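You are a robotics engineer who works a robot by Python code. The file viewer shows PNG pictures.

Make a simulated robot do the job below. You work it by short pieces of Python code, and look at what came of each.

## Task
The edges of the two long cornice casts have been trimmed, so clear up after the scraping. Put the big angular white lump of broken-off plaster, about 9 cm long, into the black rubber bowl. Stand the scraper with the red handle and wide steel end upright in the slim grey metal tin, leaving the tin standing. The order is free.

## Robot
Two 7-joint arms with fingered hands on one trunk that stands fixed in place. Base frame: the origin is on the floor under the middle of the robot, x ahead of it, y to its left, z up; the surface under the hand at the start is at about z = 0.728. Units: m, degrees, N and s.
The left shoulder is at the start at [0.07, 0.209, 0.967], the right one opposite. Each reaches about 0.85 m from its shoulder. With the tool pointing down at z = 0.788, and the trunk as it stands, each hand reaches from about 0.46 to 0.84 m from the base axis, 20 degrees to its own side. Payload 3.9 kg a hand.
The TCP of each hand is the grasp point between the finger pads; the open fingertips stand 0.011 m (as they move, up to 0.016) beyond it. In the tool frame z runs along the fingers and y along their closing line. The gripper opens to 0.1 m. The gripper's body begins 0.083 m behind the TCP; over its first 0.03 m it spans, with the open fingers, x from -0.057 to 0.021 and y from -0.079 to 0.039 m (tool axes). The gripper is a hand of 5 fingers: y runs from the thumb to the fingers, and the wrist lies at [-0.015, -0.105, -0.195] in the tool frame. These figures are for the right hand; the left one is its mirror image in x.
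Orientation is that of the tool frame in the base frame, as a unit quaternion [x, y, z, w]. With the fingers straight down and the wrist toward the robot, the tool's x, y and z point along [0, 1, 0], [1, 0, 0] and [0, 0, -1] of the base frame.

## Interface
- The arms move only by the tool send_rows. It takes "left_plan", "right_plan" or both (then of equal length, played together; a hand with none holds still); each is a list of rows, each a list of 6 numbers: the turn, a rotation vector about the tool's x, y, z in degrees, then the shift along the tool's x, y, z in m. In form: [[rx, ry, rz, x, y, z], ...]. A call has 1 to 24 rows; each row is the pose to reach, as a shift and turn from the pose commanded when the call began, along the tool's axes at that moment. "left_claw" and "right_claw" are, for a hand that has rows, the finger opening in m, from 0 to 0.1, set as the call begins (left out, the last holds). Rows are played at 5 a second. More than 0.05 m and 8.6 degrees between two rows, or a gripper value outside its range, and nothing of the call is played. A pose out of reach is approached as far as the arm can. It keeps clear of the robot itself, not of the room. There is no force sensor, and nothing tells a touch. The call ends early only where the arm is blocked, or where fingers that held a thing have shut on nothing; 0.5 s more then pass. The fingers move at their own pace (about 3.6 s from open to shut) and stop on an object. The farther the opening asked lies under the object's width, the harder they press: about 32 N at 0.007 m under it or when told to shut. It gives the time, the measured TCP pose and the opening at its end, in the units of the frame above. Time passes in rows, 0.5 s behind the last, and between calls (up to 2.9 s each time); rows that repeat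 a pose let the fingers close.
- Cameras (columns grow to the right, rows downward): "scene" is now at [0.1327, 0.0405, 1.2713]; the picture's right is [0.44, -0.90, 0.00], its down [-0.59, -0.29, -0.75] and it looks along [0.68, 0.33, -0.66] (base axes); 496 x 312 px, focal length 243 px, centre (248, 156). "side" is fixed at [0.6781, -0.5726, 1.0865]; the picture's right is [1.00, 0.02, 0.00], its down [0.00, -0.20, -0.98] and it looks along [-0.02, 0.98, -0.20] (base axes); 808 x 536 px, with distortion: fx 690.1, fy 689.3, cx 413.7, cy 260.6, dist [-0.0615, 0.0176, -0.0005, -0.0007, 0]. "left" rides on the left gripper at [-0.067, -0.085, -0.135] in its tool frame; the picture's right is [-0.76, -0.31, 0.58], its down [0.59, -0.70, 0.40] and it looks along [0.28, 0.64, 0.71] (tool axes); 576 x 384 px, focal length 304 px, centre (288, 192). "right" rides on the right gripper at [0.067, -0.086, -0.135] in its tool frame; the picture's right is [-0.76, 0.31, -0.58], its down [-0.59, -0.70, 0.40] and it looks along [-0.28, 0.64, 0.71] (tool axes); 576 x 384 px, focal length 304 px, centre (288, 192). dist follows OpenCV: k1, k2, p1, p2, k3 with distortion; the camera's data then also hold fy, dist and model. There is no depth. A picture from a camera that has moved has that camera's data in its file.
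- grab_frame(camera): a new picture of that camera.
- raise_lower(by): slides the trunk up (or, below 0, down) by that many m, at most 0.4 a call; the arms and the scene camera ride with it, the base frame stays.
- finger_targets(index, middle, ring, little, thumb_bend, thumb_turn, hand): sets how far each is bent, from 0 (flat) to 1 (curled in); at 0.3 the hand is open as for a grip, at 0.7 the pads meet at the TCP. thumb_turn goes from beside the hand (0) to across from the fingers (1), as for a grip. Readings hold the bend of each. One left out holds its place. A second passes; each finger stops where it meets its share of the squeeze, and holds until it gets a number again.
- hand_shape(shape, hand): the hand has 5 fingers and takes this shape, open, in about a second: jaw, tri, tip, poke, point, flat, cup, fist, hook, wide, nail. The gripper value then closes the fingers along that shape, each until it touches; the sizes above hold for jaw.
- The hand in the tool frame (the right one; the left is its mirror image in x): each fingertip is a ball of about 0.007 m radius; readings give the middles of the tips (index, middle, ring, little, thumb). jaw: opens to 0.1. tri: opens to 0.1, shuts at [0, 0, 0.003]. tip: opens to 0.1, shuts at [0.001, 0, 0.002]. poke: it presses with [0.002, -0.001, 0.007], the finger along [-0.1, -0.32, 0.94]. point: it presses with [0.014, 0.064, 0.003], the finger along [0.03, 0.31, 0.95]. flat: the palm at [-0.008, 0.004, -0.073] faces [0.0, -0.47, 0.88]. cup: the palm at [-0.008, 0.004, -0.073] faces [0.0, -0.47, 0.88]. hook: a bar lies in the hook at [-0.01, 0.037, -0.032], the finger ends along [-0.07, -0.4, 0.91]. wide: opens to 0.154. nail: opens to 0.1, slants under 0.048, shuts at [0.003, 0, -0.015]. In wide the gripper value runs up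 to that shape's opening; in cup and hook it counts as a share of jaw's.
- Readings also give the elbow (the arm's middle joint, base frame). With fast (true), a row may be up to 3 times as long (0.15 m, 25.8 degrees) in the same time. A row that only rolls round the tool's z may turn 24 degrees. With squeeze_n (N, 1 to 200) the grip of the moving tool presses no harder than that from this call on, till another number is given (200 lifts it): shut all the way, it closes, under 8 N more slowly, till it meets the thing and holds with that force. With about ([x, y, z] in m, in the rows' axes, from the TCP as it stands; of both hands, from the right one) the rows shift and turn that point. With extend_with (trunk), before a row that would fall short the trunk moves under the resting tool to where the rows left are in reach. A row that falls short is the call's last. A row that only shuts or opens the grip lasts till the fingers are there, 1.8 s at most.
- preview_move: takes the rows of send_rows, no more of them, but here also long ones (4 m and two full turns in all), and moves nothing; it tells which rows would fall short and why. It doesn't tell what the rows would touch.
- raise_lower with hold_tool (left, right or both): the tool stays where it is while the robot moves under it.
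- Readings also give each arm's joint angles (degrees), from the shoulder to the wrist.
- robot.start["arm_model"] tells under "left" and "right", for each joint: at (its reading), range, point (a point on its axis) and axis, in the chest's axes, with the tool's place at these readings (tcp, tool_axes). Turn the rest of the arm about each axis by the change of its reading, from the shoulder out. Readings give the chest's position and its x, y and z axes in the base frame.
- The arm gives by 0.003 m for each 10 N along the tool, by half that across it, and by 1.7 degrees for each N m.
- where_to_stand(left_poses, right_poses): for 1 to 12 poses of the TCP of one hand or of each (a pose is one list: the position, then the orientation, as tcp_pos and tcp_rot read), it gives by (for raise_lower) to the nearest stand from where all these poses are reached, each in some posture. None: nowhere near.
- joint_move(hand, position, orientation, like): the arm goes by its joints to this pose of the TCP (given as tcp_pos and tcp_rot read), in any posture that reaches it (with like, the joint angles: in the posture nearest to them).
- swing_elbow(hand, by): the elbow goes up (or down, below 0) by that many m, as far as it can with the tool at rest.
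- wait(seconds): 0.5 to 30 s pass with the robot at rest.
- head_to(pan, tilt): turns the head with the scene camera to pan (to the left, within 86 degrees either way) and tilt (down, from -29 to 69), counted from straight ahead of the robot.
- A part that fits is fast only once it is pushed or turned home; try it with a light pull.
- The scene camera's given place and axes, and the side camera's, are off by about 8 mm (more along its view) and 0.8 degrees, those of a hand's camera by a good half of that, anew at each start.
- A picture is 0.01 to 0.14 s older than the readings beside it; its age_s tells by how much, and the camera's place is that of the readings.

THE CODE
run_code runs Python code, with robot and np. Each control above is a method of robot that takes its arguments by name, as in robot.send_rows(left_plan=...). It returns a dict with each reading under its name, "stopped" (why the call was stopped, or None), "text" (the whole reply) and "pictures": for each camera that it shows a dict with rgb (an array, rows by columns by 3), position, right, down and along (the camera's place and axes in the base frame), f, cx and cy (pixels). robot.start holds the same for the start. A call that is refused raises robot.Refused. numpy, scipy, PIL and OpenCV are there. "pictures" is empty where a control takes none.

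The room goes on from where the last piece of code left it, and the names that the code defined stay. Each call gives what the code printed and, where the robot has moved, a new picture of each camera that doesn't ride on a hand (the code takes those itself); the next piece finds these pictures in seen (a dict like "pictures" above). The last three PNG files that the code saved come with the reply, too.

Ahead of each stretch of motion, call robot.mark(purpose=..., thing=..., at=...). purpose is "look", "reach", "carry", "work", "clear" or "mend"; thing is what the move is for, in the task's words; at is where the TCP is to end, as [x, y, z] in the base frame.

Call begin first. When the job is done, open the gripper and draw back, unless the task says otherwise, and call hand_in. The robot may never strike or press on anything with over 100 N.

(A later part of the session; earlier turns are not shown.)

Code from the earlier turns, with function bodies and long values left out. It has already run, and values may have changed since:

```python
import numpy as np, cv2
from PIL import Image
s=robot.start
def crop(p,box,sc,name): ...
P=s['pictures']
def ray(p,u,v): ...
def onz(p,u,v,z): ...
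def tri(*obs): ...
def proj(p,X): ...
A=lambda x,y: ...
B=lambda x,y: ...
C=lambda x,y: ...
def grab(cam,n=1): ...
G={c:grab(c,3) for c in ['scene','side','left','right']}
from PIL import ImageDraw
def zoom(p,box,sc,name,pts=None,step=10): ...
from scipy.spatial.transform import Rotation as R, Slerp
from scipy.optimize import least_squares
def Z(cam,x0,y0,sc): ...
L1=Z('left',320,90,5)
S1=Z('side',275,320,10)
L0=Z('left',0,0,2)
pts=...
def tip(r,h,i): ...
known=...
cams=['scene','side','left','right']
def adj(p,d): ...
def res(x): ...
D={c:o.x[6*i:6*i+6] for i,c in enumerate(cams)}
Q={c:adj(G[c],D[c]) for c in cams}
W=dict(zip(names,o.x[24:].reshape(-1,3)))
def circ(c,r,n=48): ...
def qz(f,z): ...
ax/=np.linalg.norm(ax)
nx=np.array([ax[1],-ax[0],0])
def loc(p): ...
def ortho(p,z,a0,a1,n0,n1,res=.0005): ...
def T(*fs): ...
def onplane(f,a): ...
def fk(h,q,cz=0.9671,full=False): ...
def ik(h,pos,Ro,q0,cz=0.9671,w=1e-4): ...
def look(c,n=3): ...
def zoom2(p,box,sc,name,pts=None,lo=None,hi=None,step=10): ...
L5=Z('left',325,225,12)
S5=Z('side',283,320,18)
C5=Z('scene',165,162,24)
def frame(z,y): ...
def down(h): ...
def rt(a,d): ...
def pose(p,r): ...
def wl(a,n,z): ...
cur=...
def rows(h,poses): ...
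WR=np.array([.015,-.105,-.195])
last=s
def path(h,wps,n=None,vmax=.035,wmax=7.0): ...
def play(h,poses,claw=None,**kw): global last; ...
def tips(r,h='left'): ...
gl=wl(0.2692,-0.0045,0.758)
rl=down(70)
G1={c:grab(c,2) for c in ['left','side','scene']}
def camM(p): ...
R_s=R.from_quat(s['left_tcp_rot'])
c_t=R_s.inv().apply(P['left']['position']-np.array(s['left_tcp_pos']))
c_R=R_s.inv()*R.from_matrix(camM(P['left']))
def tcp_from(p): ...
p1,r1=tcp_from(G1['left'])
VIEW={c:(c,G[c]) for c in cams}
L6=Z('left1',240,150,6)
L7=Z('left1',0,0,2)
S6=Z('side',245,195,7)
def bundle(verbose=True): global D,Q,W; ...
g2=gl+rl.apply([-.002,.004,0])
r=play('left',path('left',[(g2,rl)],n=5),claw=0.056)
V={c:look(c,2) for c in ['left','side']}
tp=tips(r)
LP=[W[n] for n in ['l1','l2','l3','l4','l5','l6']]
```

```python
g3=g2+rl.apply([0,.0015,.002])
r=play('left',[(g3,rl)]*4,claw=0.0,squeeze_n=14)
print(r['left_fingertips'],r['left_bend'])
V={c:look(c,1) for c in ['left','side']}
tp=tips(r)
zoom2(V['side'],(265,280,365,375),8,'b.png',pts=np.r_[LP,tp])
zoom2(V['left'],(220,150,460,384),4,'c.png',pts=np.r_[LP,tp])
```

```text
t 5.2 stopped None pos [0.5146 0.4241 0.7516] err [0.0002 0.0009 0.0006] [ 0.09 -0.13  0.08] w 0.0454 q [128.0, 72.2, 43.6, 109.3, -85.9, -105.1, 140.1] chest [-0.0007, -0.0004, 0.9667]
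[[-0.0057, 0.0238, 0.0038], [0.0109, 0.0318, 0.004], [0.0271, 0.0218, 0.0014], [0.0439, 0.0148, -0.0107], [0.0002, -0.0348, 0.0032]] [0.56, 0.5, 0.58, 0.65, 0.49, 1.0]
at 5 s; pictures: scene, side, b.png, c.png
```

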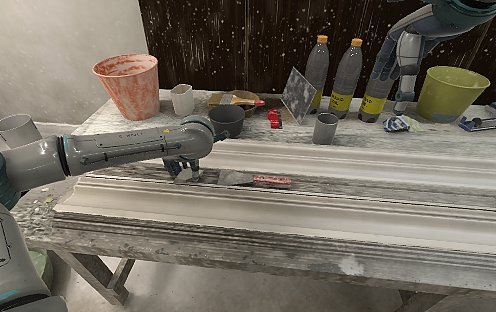

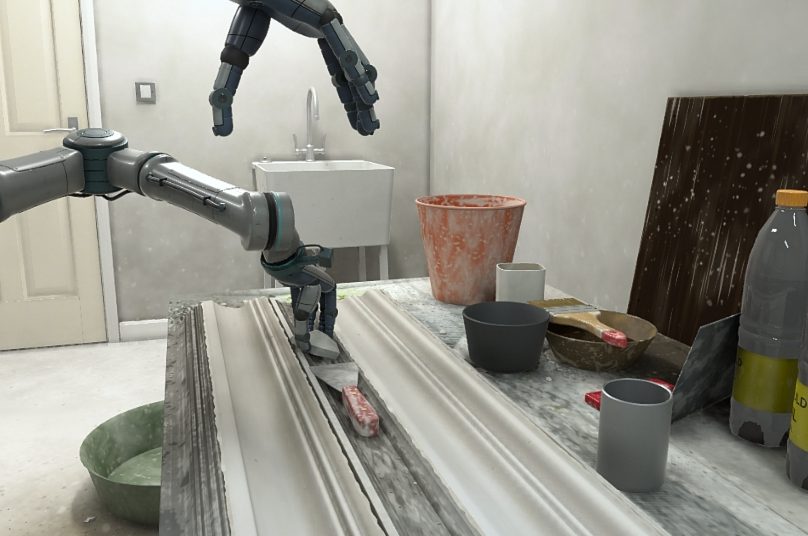

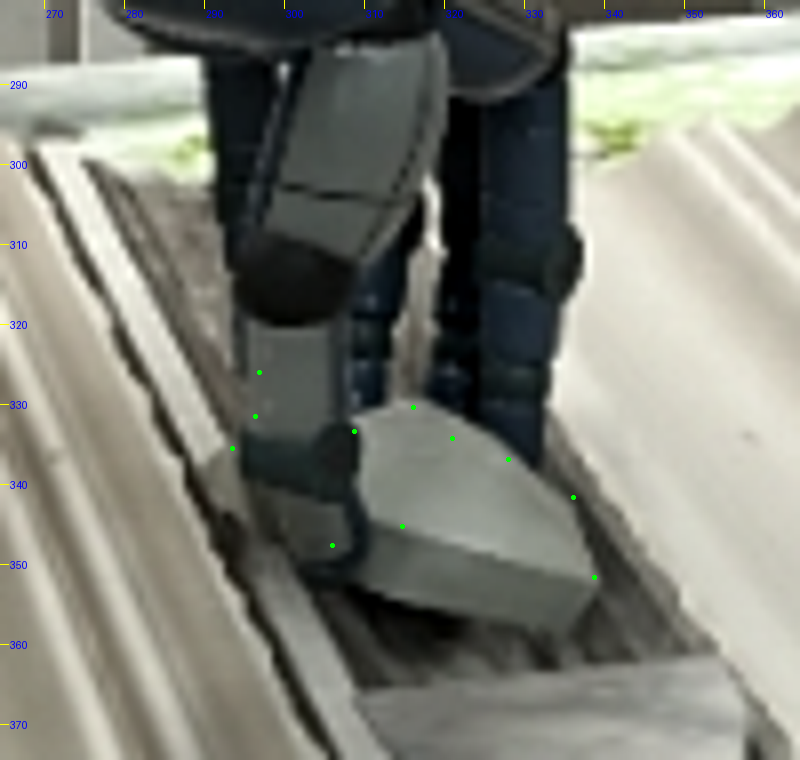

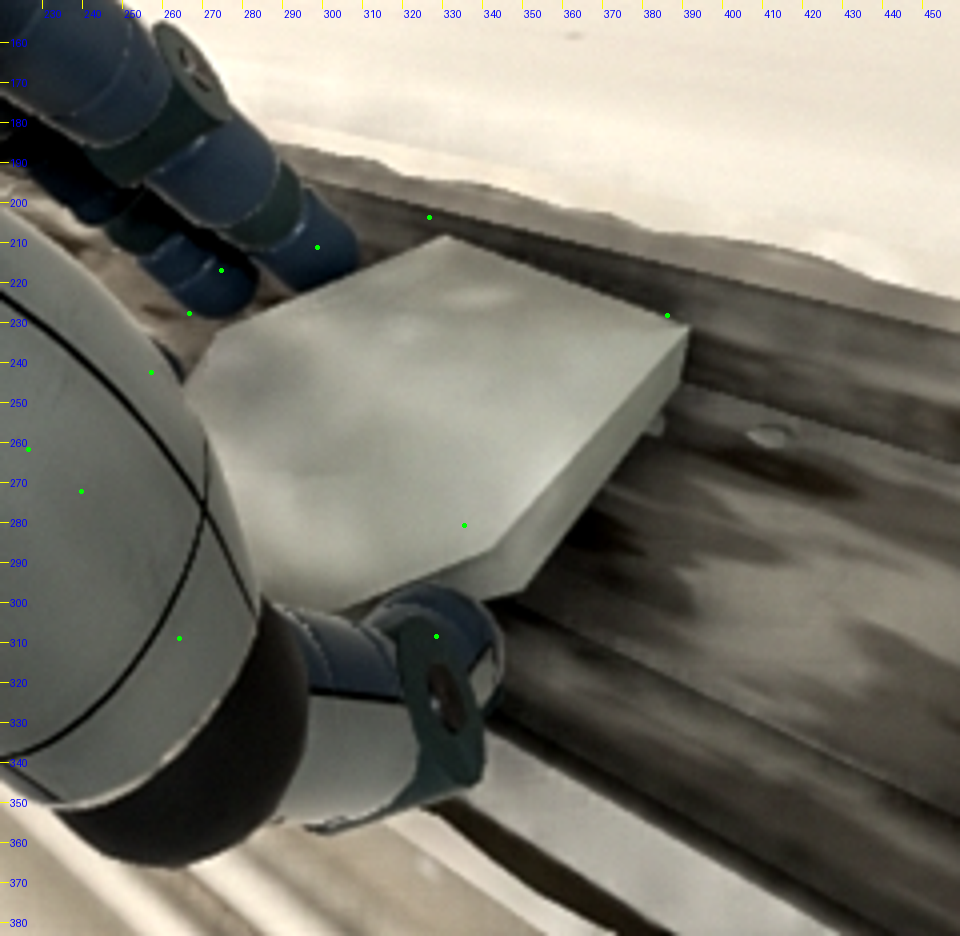

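```python
from scipy.optimize import minimize
SH=np.array([.0694,.2083,.967])
b=W['bowl']
def chain(ps,rs,n=4):
    out=[]
    for i in range(len(ps)-1):
        for t in np.linspace(0,1,n): out.append(np.r_[np.array(ps[i])*(1-t)+np.array(ps[i+1])*t,rs[i]*(1-t)+rs[i+1]*t])
    return out
hand=chain([(0,-.039,.003),(0,-.046,-.018),(-.003,-.041,-.051),(-.01,-.035,-.09),(.015,-.06,-.13)],[.009,.012,.013,.018,.04])
for x,z in [(-.006,.004),(.011,.004),(.027,.001),(.0435,-.014)]:
    hand+=chain([(x,.037,z),(x,.035,z-.04),(x,.02,-.075)],[.008,.009,.011])
lump=[np.r_[v,.001] for v in [(-.044,-.015,.011),(-.041,-.016,.02),(-.011,-.028,0),(-.008,-.03,.013),(.027,-.025,-.009),(.027,-.025,.006),(.05,.006,.006),(.012,.019,.01),(-.023,.017,.008),(-.023,.015,.018)]]
HS=np.array(hand+lump)
def clr(x):
    r=down(20)*R.from_rotvec(x[3:]);X=x[:3]+r.apply(HS[:,:3]);rr=np.linalg.norm(X[:,:2]-b[:2],axis=1)
    A_=np.array([.050,.712]);B_=np.array([.0625,.787]);Pp=np.stack([rr,X[:,2]],1)
    t=np.clip((Pp-A_)@(B_-A_)/((B_-A_)@(B_-A_)),0,1);d=np.linalg.norm(Pp-(A_+t[:,None]*(B_-A_)),axis=1)
    sg=np.where((X[:,2]<.787)&(rr>.05+(X[:,2]-.712)/6),-1,1)
    return np.r_[d*sg-HS[:,3]-.004,X[:,2]-HS[:,3]-.718,.617-np.linalg.norm(x[:3]+r.apply(WR)-SH),.1*(r.apply([0,0,-1])[2]-np.cos(np.radians(30)))]
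best=None
for ry in [0,.2,-.2,.4,-.4]:
    o=minimize(lambda x:x[2]*10,np.r_[b[0],b[1],.79,-.3,ry,0],constraints={'type':'ineq','fun':lambda x:clr(x)*10},method='SLSQP')
    print(o.success,o.x[:3].round(4),np.degrees(o.x[3:]).round(1),clr(o.x).min().round(4))
    if o.success and (best is None or o.x[2]<best[2]):best=o.x
pb,rb=best[:3],down(20)*R.from_rotvec(best[3:])
print(rb.as_matrix().round(2),(pb+rb.apply(np.array(lump)[:,:3]))[:,2].round(3),pb+rb.apply(c_t))
robot.mark(purpose='carry',thing='the lump of plaster into the black rubber bowl',at=pb.tolist())
r=play('left',path('left',[(g3+[0.003,0,.05],rl)],n=4))
print(r['left_fingertips'])
V={c:look(c,1) for c in ['left','side']}
zoom2(V['side'],(265,250,365,375),7,'b.png')
zoom2(V['left'],(220,150,460,384),4,'c.png')
```

```text
True [0.815  0.4483 0.764 ] [-21.6   3.6   3.2] -0.0
True [0.8135 0.4522 0.7647] [-22.2  20.4  22.4] -0.0
True [0.815  0.4483 0.764 ] [-21.6   3.6   3.2] -0.0
True [0.8135 0.4522 0.7647] [-22.2  20.4  22.4] 0.0
True [0.815  0.4483 0.764 ] [-21.6   3.6   3.2] -0.0
[[-0.3   0.89  0.33]
 [ 0.95  0.26  0.17]
 [ 0.07  0.37 -0.93]] [0.745 0.737 0.753 0.74  0.765 0.751 0.764 0.763 0.761 0.751] [0.71337265 0.34098897 0.85100542]
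t 6.3 stopped stopped in row 4 (left hand): the held thing left the tool; the commanded pose is now the measured one pos [0.5159 0.4224 0.801 ] err [-0.0015 -0.0008  0.    ] [ 0.21 -0.15  0.08] w 0.02 q [134.0, 72.0, 44.9, 108.8, -79.1, -111.6, 139.1] chest [-0.0008, -0.0006, 0.9666]
[[-0.0065, 0.0109, 0.0033], [0.0114, 0.0184, 0.0027], [0.0273, 0.0157, 0.0014], [0.043, 0.0113, -0.0105], [-0.0004, -0.0146, 0.0019]]
at 6 s; pictures: scene, side, b.png, c.png
```

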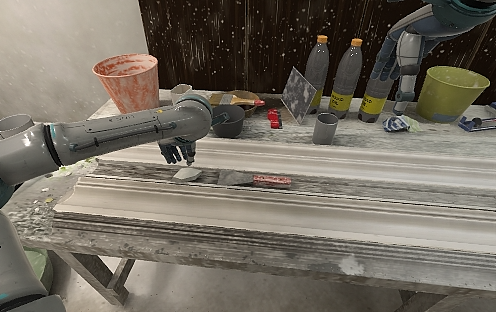

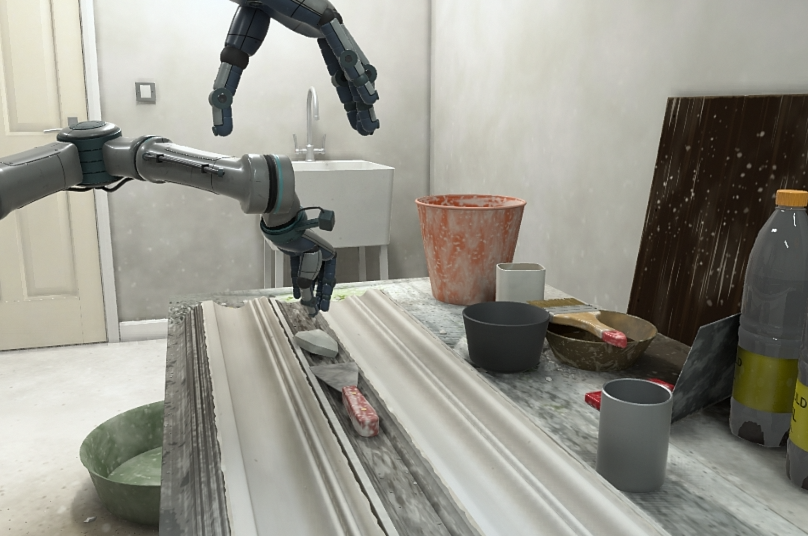

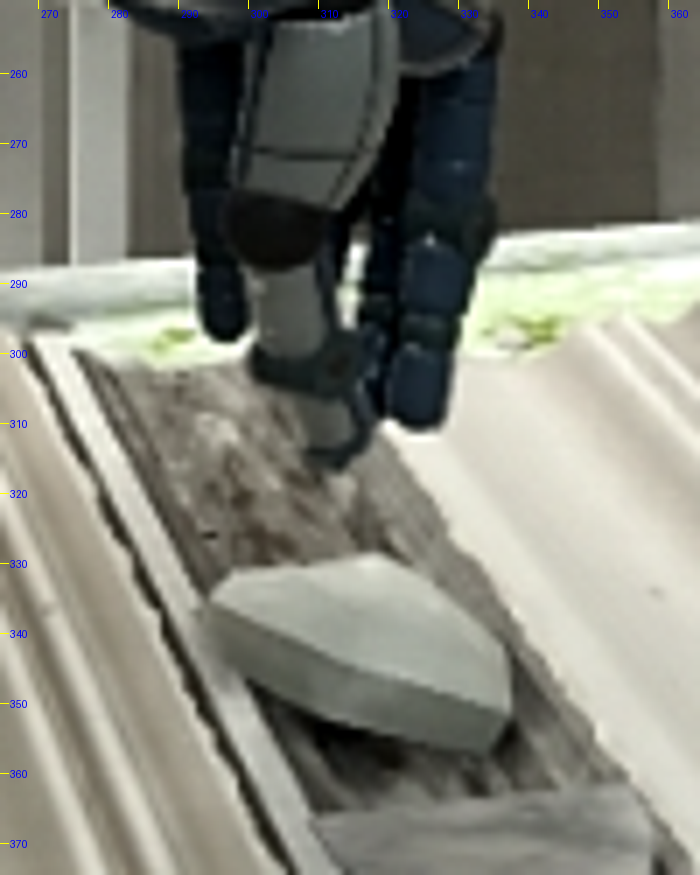

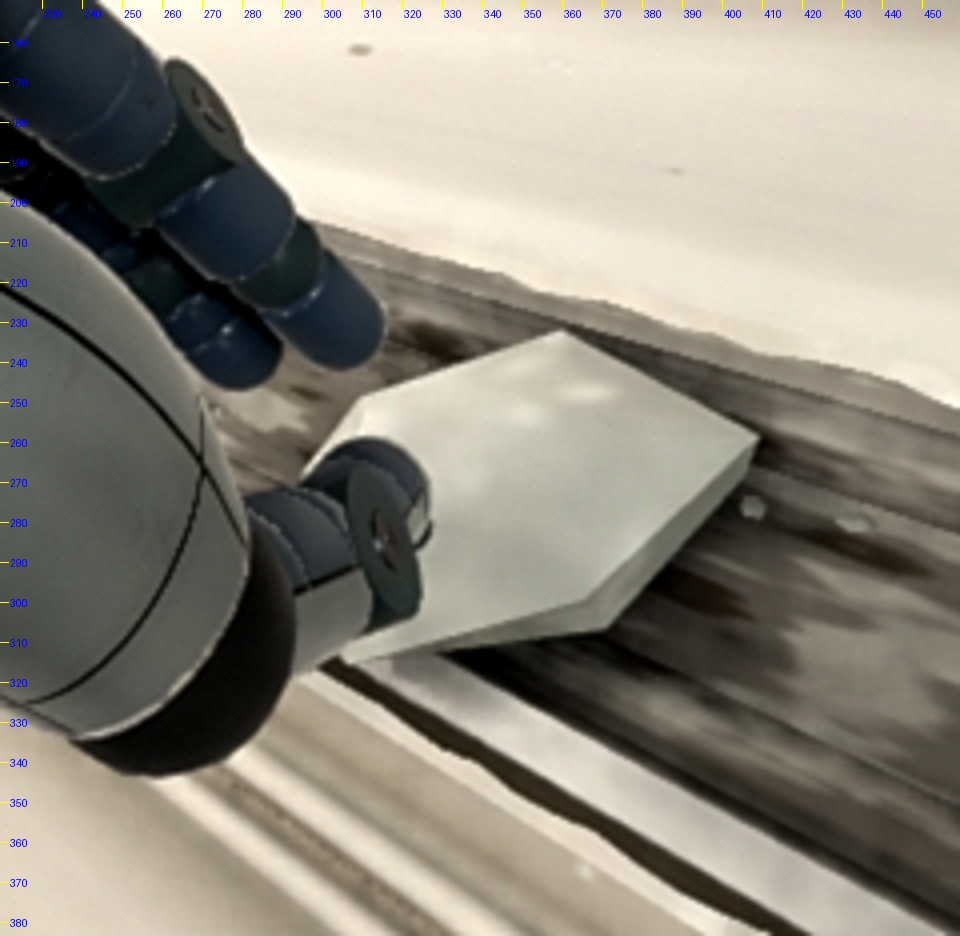

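```python
print(last['text'])
G2={c:grab(c,3) for c in ['left','side','scene']};V={c:adj(G2[c],D[c]) for c in G2}
print(tcp_from(G2['left'])[0])
e=T(L5(190,605),L6(420,565));print('l5',loc(e[0]),e)
e=T(L5(190,605),L6(420,565),C5(385,205));print('l5',loc(e[0]),e)
ca,cn=ax,nx
def orth_img(views,z,a0,a1,n0,n1,res,name):
    ims=[ortho(p,z,a0,a1,n0,n1,res) for p in views]
    im=np.hstack(ims);im=(np.clip(im/200,0,1)**.7*255).astype(np.uint8)
    im=Image.fromarray(im);d=ImageDraw.Draw(im);w=ims[0].shape[1]
    for n in np.arange(np.ceil(n0*100)/100,n1,.01):
        y=(n1-n)/res;d.text((2,y-5),'%.2f'%n,fill='blue')
        for k in range(1,len(ims)):d.line([(k*w-5,y),(k*w+5,y)],fill='red')
    im.save(name)
    for p in views: print(loc(p['position']))
orth_img([Q['left'],Q['left1'],V['left'],Q['side']],.74,.18,.235,-.06,.06,.00015,'a.png')
zoom2(V['left'],(260,200,440,340),7,'b.png')
zoom2(V['side'],(283,320,348,365),18,'c.png',lo=50)
```

```text
t: 6.3
left_tcp_pos: [0.5159, 0.4224, 0.801]
left_tcp_rot: [0.173, 0.985, 0.002, 0.001]
left_gripper_width: 0.02
left_shape: jaw
left_bend: [0.69, 0.61, 0.63, 0.67, 0.63, 1.0]
left_fingertips: [[-0.0065, 0.0109, 0.0033], [0.0114, 0.0184, 0.0027], [0.0273, 0.0157, 0.0014], [0.043, 0.0113, -0.0105], [-0.0004, -0.0146, 0.0019]]
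left_joint angles: [134.0, 72.0, 44.9, 108.8, -79.1, -111.6, 139.1]
left_elbow: [0.163, 0.4763, 1.0303]
right_tcp_pos: [0.5678, 0.0008, 1.0798]
right_tcp_rot: [0.585, 0.811, 0.0, 0.0]
right_gripper_width: 0.0999
right_shape: jaw
right_bend: [0.3, 0.3, 0.3, 0.3, 0.3, 0.98]
right_fingertips: [[0.0062, 0.0545, -0.0002], [-0.0107, 0.0567, 0.004], [-0.0285, 0.0565, -0.0003], [-0.0435, 0.0526, -0.0209], [0.0, -0.0582, 0.0028]]
right_joint angles: [144.7, 19.5, 64.2, 75.3, 97.1, 81.5, -171.4]
right_elbow: [0.2431, -0.281, 1.1873]
left joints allow a turn about the tool's z of: [330.0, -80.0]
trunk travel left (down, up): [-0.609, 0.231]
chest position: [-0.0008, -0.0006, 0.9666]
chest axes: [[1.0, 0.0, 0.0002], [0.0, 1.0, 0.0002], [-0.0002, -0.0002, 1.0]]
head pan, tilt: [26.1, 41.2]
stopped in row 4 (left hand): the held thing left the tool; the commanded pose is now the measured one
[0.51694751 0.4234073  0.80219836]
l5 [0.3015 0.0024 0.749 ] (array([0.5082, 0.453 , 0.749 ]), [0.0001, 0.0001])
l5 [0.2962 0.0013 0.7559] (array([0.5089, 0.4476, 0.7559]), [0.0035, 0.0007, 0.0033])
[ 0.1791 -0.1567  1.1076]
[ 0.168  -0.0111  0.9301]
[ 0.1684 -0.0054  0.9354]
[-0.7251 -0.1872  1.0872]
at 7 s; pictures: a.png, b.png, c.png
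```

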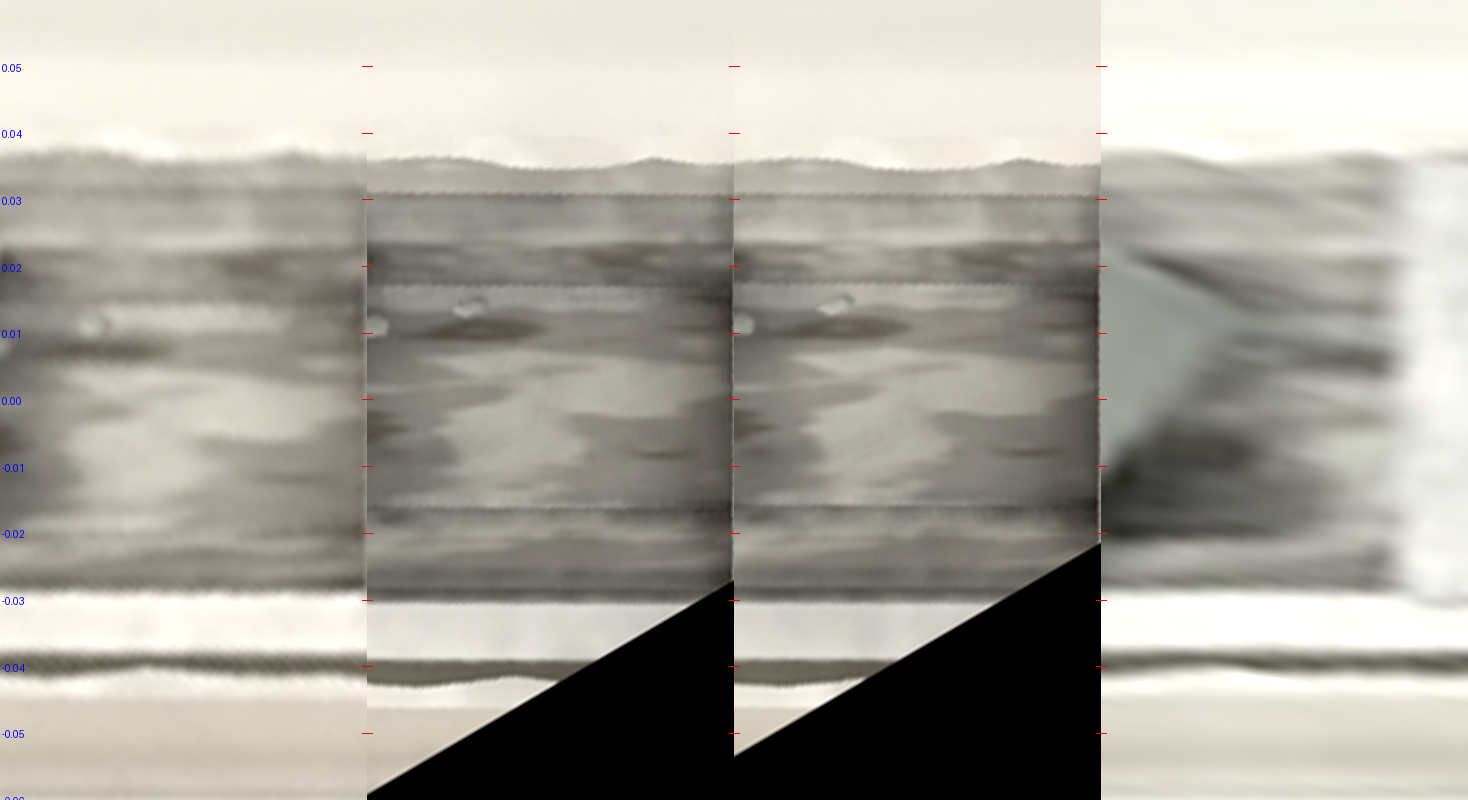

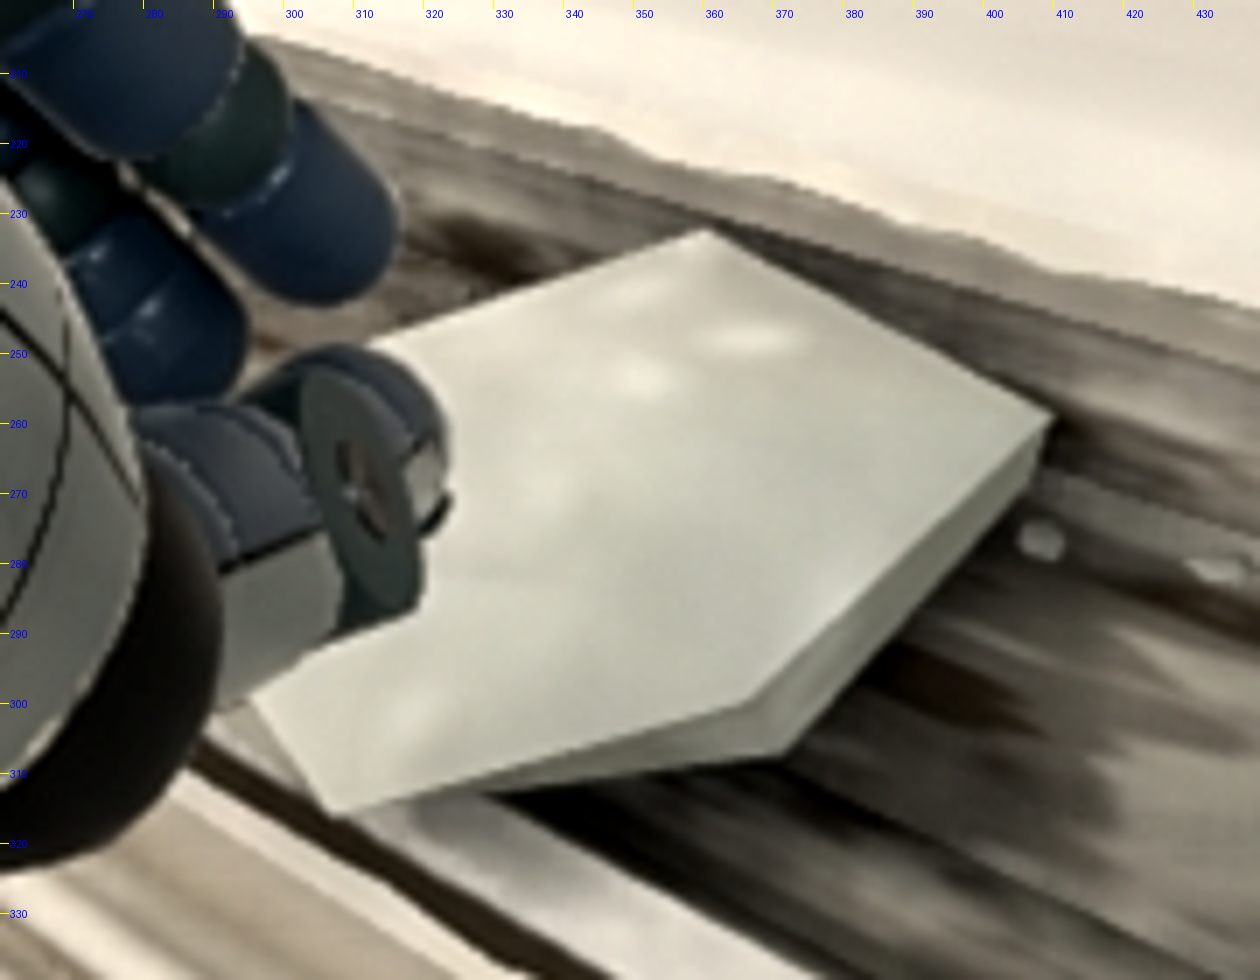

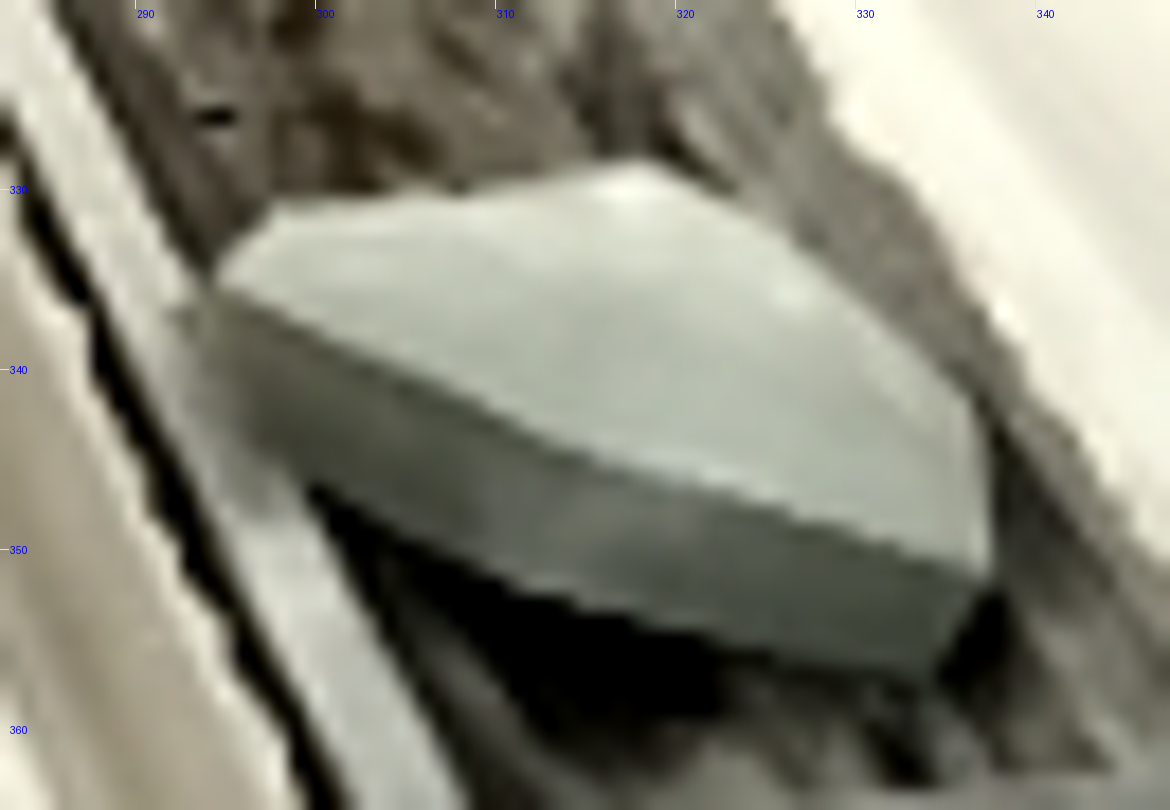

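```python
VIEW['left2']=('left',G2['left']);Q['left2']=V['left']
L8=Z('left2',260,200,7);L9=Z('left2',220,150,4)
N={}
for n,fs in {'l1':[L8(1057,417),S5(992,582)],'l2':[L8(748,700),S5(570,460)],'l2b':[L8(783,754),S5(525,595)],'l3':[L8(332,817),S5(210,285)],'l6':[L8(707,227),S5(975,405)],'l1b':[L8(1030,482),S5(925,680)]}.items():
    e=T(*fs);N[n]=e[0];print(n,loc(e[0]),e[1])
N['l5']=qz(L9(360,398),.749);print('l5',loc(N['l5']))
N['l4']=qz(S5(275,205),.756);print('l4',loc(N['l4']))
print('cr1',loc(qz(L8(1041,539),.7319)),loc(W['cr1']))
prof=np.array([(-.06,.746),(-.045,.745),(-.039,.743),(-.030,.743),(-.029,.74),(-.022,.736),(-.016,.731),(.018,.731),(.024,.737),(.031,.742),(.035,.7445),(.047,.7445),(.089,.725),(.113,.735),(.125,.736),(.14,.732),(.157,.745),(.178,.743)])
nn=np.arange(-.06,.178,.0005);zz=np.interp(nn,*prof.T)
def gap(p,r): l=loc(p);return round(float(np.hypot(nn-l[1],zz-l[2]).min()-r),4)
for ty in [-12,12]:
  r2=down(117)*rt('y',ty);g=wl(.2725,-.004,.7455)
  print(ty,r2.apply([1,0,0]).round(2))
  for w in [.076,.06]:
    tt=[(-.006,w/2+.007,.003),(.011,w/2+.007,.0045),(.0275,w/2+.008,.001),(.0435,w/2+.007,-.017),(0,-w/2-.008,.003)]
    print([ (loc(g+r2.apply(t)).tolist(),gap(g+r2.apply(t),.008 if i==4 else .007)) for i,t in enumerate(tt)])
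cur['left']=(np.array([0.5164,0.4229,0.8015]),R.from_quat(last['left_tcp_rot']))
r2=down(117)*rt('y',12)
pl=path('left',[(g+[0,0,.03],r2),(g,r2)]);print(len(pl),robot.preview_move(left_plan=rows('left',pl))['text'])
```

```text
l1 [0.236  0.022  0.7402] [0.0001, 0.0001]
l2 [ 0.2498 -0.0109  0.7497] [0.0003, 0.0003]
l2b [ 0.2503 -0.0147  0.7381] [0.0, 0.0]
l3 [ 0.2795 -0.0357  0.7581] [0.0003, 0.0003]
l6 [0.273 0.029 0.743] [0.0003, 0.0003]
l1b [0.2396 0.0168 0.7309] [0.0, 0.0]
l5 [0.304 0.005 0.749]
l4 [ 0.3061 -0.0256  0.756 ]
cr1 [0.2368 0.0121 0.7319] [0.2369 0.012  0.7319]
-12 [-0.87 -0.44 -0.21]
[([0.318, -0.0033, 0.7438], 0.0058), ([0.3159, -0.0195, 0.7388], -0.0032), ([0.3147, -0.0363, 0.7388], -0.0028), ([0.3113, -0.0554, 0.7531], 0.0004), ([0.227, 0.0025, 0.7426], 0.0036)]
[([0.31, -0.0023, 0.7438], 0.0058), ([0.308, -0.0184, 0.7388], -0.0025), ([0.3068, -0.0353, 0.7388], -0.0028), ([0.3034, -0.0544, 0.7531], 0.0005), ([0.2349, 0.0014, 0.7426], 0.0036)]
12 [-0.87 -0.44  0.21]
[([0.3178, -0.0045, 0.7413], 0.0033), ([0.3157, -0.0213, 0.7434], -0.0002), ([0.3147, -0.0367, 0.7502], 0.0002), ([0.3122, -0.0484, 0.7712], 0.0189), ([0.2268, 0.0012, 0.7426], 0.0036)]
[([0.3099, -0.0035, 0.7413], 0.0033), ([0.3077, -0.0203, 0.7434], 0.0003), ([0.3068, -0.0357, 0.7502], 0.0002), ([0.3043, -0.0474, 0.7712], 0.019), ([0.2347, 0.0002, 0.7426], 0.0036)]
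10 every row is in reach
left fingertips at the last pose, as now bent (base frame): [[0.512, 0.434, 0.741], [0.497, 0.426, 0.744], [0.486, 0.415, 0.75], [0.473, 0.41, 0.766], [0.515, 0.417, 0.742]]
at 7 s; pictures: scene, side
```

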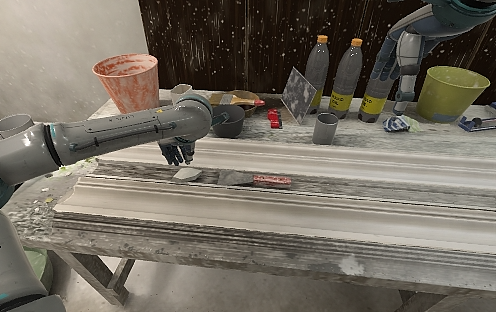

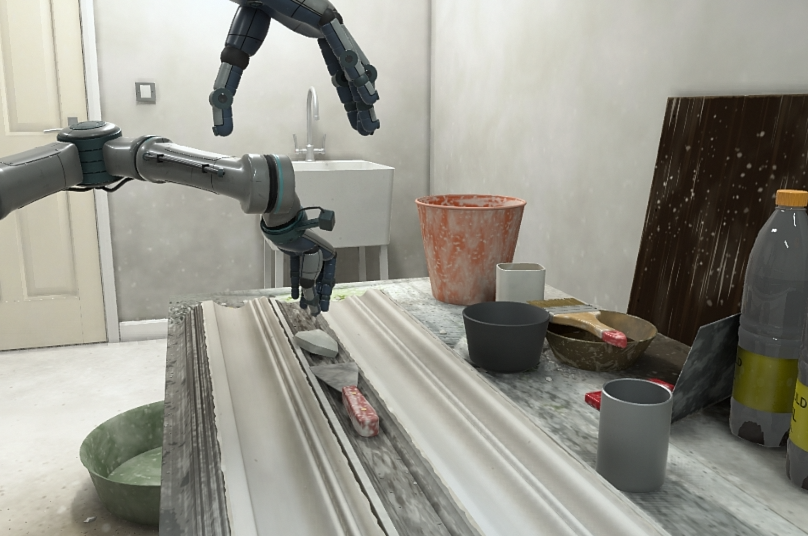

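```python
r2=down(114)*rt('y',15);g=wl(.2745,-.002,.745)
robot.mark(purpose='mend',thing='grip the white lump of plaster anew',at=g.tolist())
r=play('left',path('left',[(g+[0,0,.027],r2)],n=11),claw=0.078)
print(r['left_fingertips'],[loc(p) for p in tips(r)],r['left_elbow'])
G3={c:grab(c,2) for c in ['left','side']};V={c:adj(G3[c],D[c]) for c in G3}
print(tcp_from(G3['left'])[0],cur['left'][0])
tp=tips(r);LP=list(N.values())
zoom2(V['side'],(265,260,385,375),8,'b.png',pts=np.r_[LP,tp])
zoom2(V['left'],(220,150,460,384),5,'c.png',pts=np.r_[LP,tp])
```

```text
t 9.8 stopped None pos [0.5133 0.4246 0.7719] err [ 0.0002 -0.0015 -0.0001] [-0.01  0.03 -0.13] w 0.0777 q [126.5, 38.5, 26.1, 74.2, -29.5, -121.9, 164.3] chest [-0.0007, -0.0007, 0.9666]
[[-0.0066, 0.0455, 0.0033], [0.0107, 0.0454, 0.0035], [0.028, 0.0461, -0.0009], [0.0427, 0.0461, -0.0172], [0.0003, -0.0477, 0.003]] [array([ 0.3188, -0.0001,  0.767 ]), array([ 0.3175, -0.0168,  0.7713]), array([ 0.3171, -0.0324,  0.78  ]), array([ 0.3164, -0.0424,  0.7996]), array([0.2254, 0.    , 0.7691])] [0.2735, 0.3781, 1.0864]
[0.51399509 0.42628373 0.77225751] [0.5131388  0.42607568 0.772     ]
at 10 s; pictures: scene, side, b.png, c.png
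```

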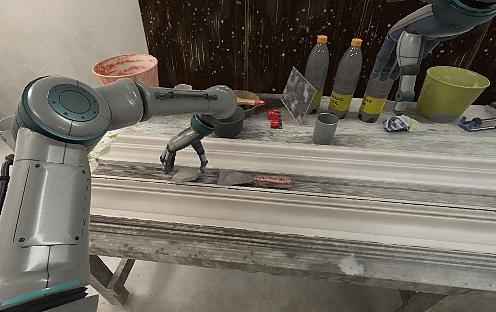

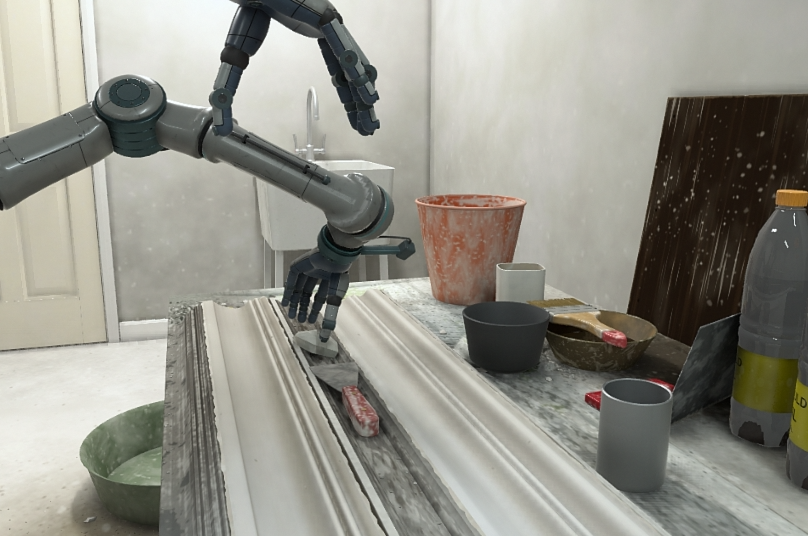

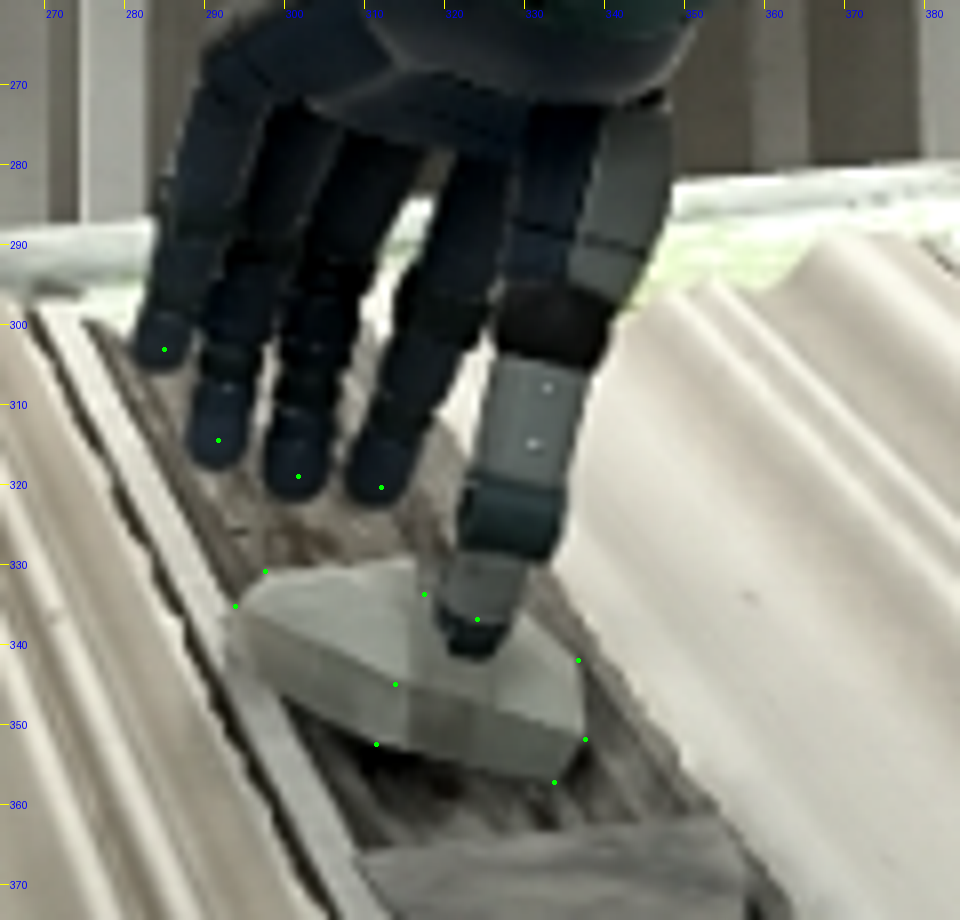

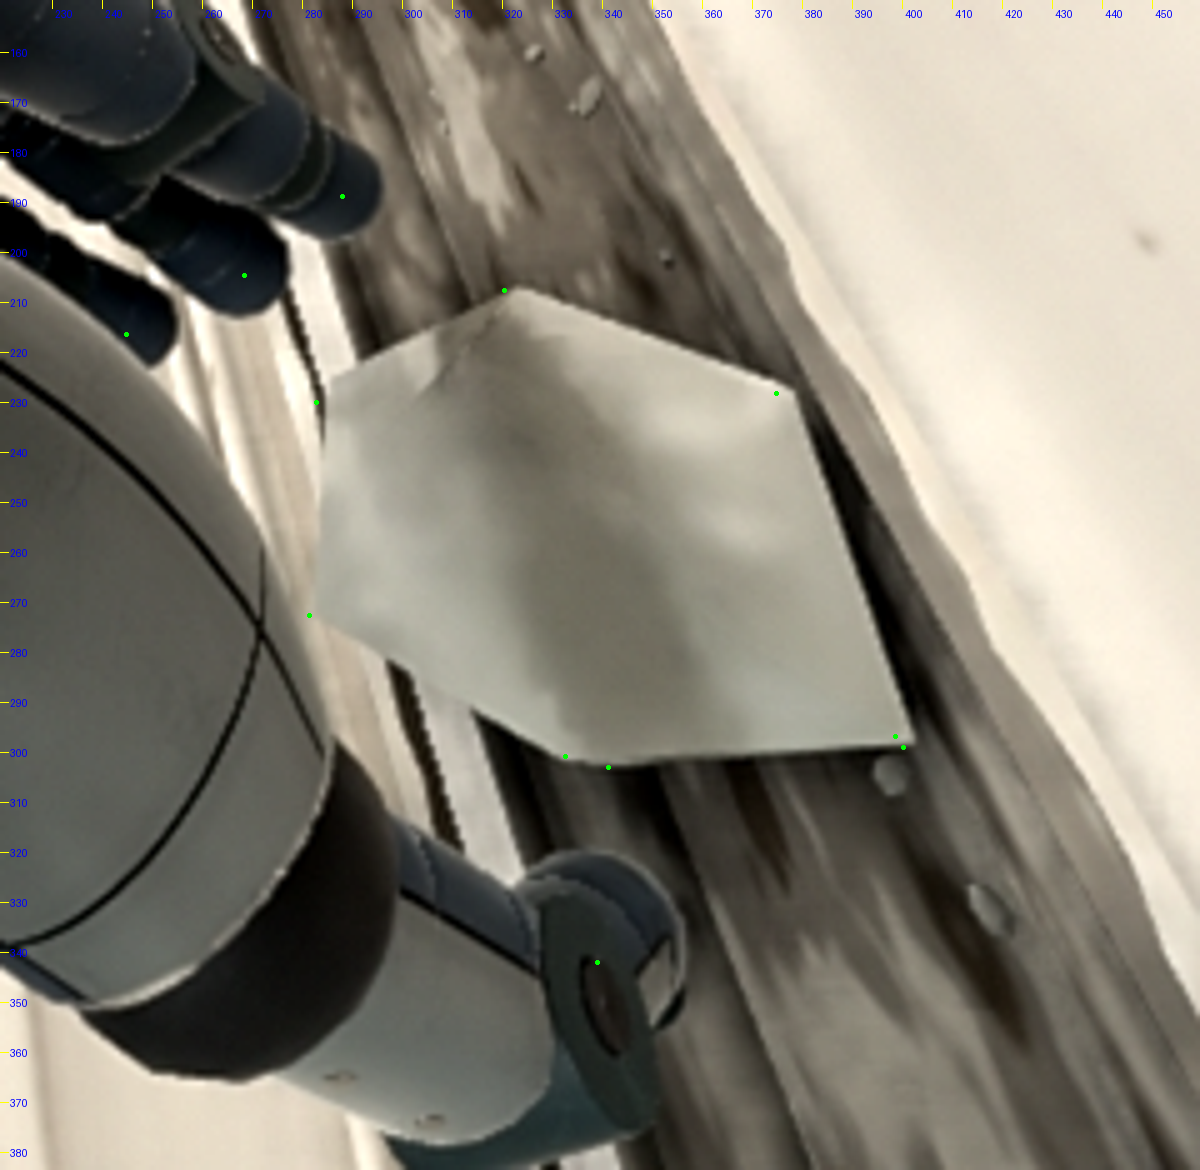

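```python
g=wl(.276,-.003,.7448)
r=play('left',path('left',[(g,r2)],n=4))
print([loc(p) for p in tips(r)])
if r['stopped'] is None:
    r=play('left',[(g,r2)]*7,claw=0.0,squeeze_n=20)
print(r['left_fingertips'],r['left_bend'],[loc(p) for p in tips(r)])
G4={c:grab(c,1) for c in ['left','side']};V={c:adj(G4[c],D[c]) for c in G4}
tp=tips(r)
zoom2(V['side'],(265,280,385,375),8,'b.png',pts=np.r_[LP,tp])
zoom2(V['left'],(220,150,460,384),4,'c.png',pts=np.r_[LP,tp])
```

```text
t 10.9 stopped None pos [0.5115 0.427  0.7437] err [-0.0002 -0.0002 -0.0011] [ 0.09  0.05 -0.26] w 0.0777 q [125.6, 34.8, 19.9, 74.2, -29.8, -112.8, 159.3] chest [-0.0008, -0.0004, 0.9666]
[array([ 0.3217, -0.0009,  0.7389]), array([ 0.3204, -0.0176,  0.7432]), array([ 0.32  , -0.0332,  0.7519]), array([ 0.3193, -0.0432,  0.7715]), array([ 0.2283, -0.0009,  0.7408])]
t 14.2 stopped None pos [0.5115 0.427  0.7441] err [-0.0002 -0.0002 -0.0007] [ 0.09  0.05 -0.26] w 0.0155 q [125.6, 34.9, 19.9, 74.2, -29.8, -112.9, 159.3] chest [-0.0007, -0.0004, 0.9666]
[[-0.0045, 0.0026, 0.0], [0.0114, 0.0095, 0.0026], [0.0266, 0.0272, -0.0004], [0.0426, 0.0186, -0.0128], [-0.0015, -0.008, -0.0001]] [0.73, 0.69, 0.55, 0.62, 0.65, 1.0] [array([0.2788, 0.0009, 0.7429]), array([ 0.2846, -0.0156,  0.7446]), array([ 0.3012, -0.0307,  0.7514]), array([ 0.2918, -0.0423,  0.7675]), array([ 0.268 , -0.0012,  0.7438])]
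at 14 s; pictures: scene, side, b.png, c.png
```

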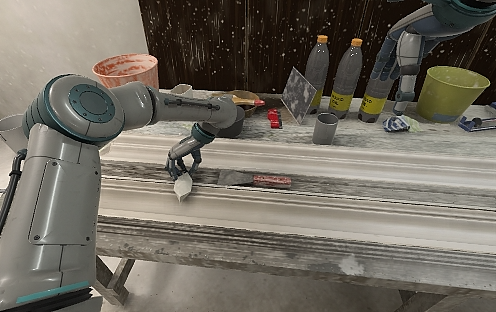

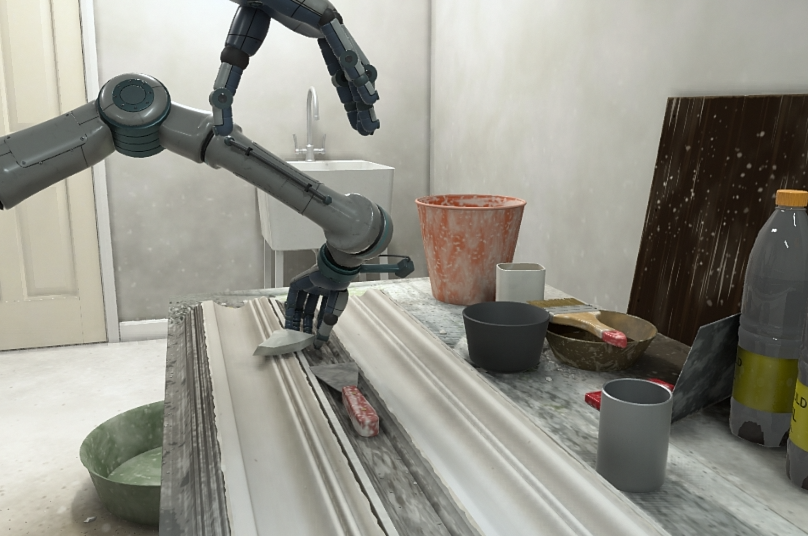

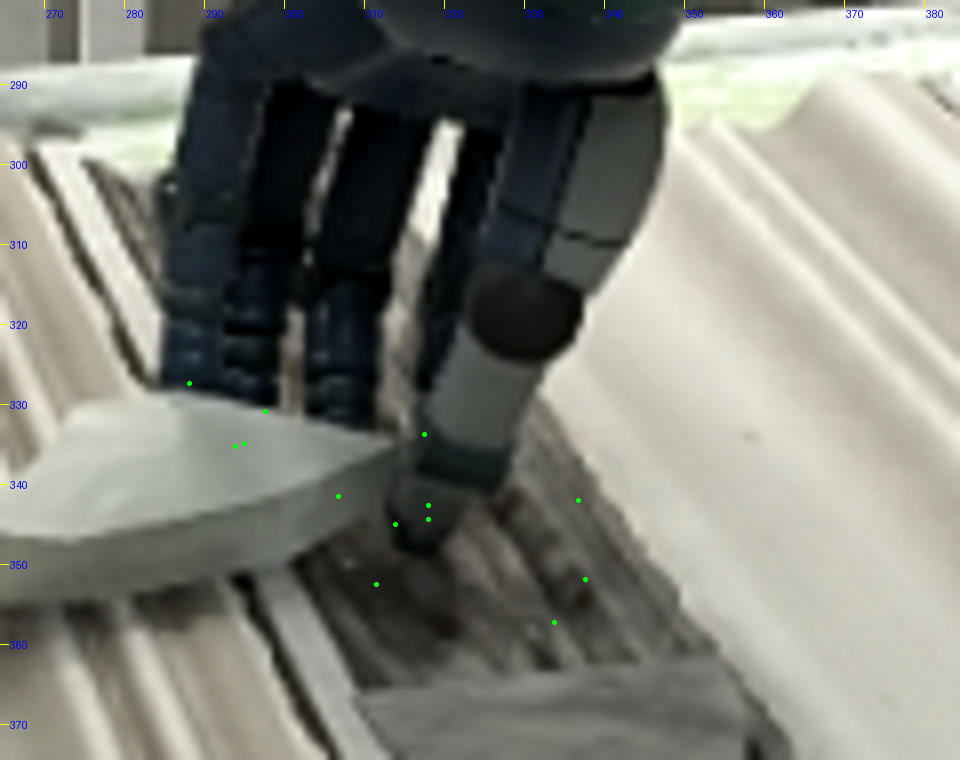

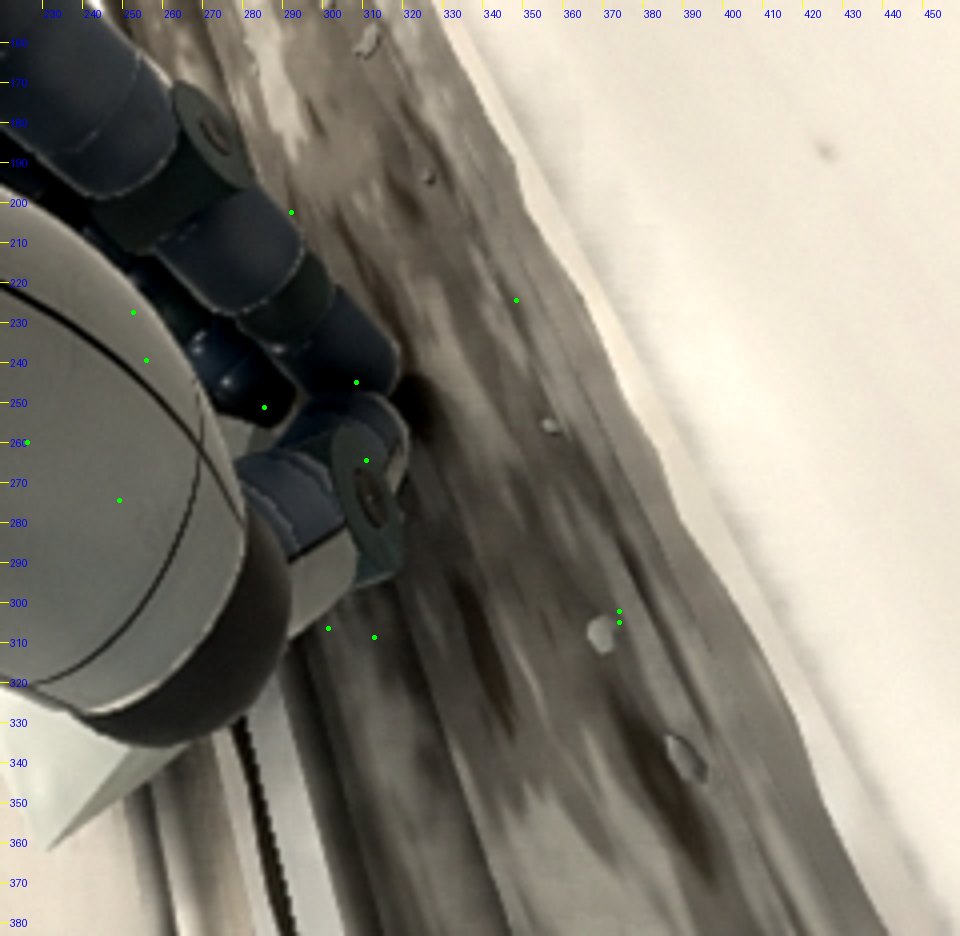

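```python
G5={c:grab(c,3) for c in cams};V={c:adj(G5[c],D[c]) for c in G5}
zoom2(V['side'],(240,305,345,370),13,'a.png',lo=30)
zoom2(V['scene'],(160,155,210,212),18,'b.png')
zoom2(V['left'],(140,200,360,384),5,'c.png')
```

```text
at 14 s; pictures: a.png, b.png, c.png
```

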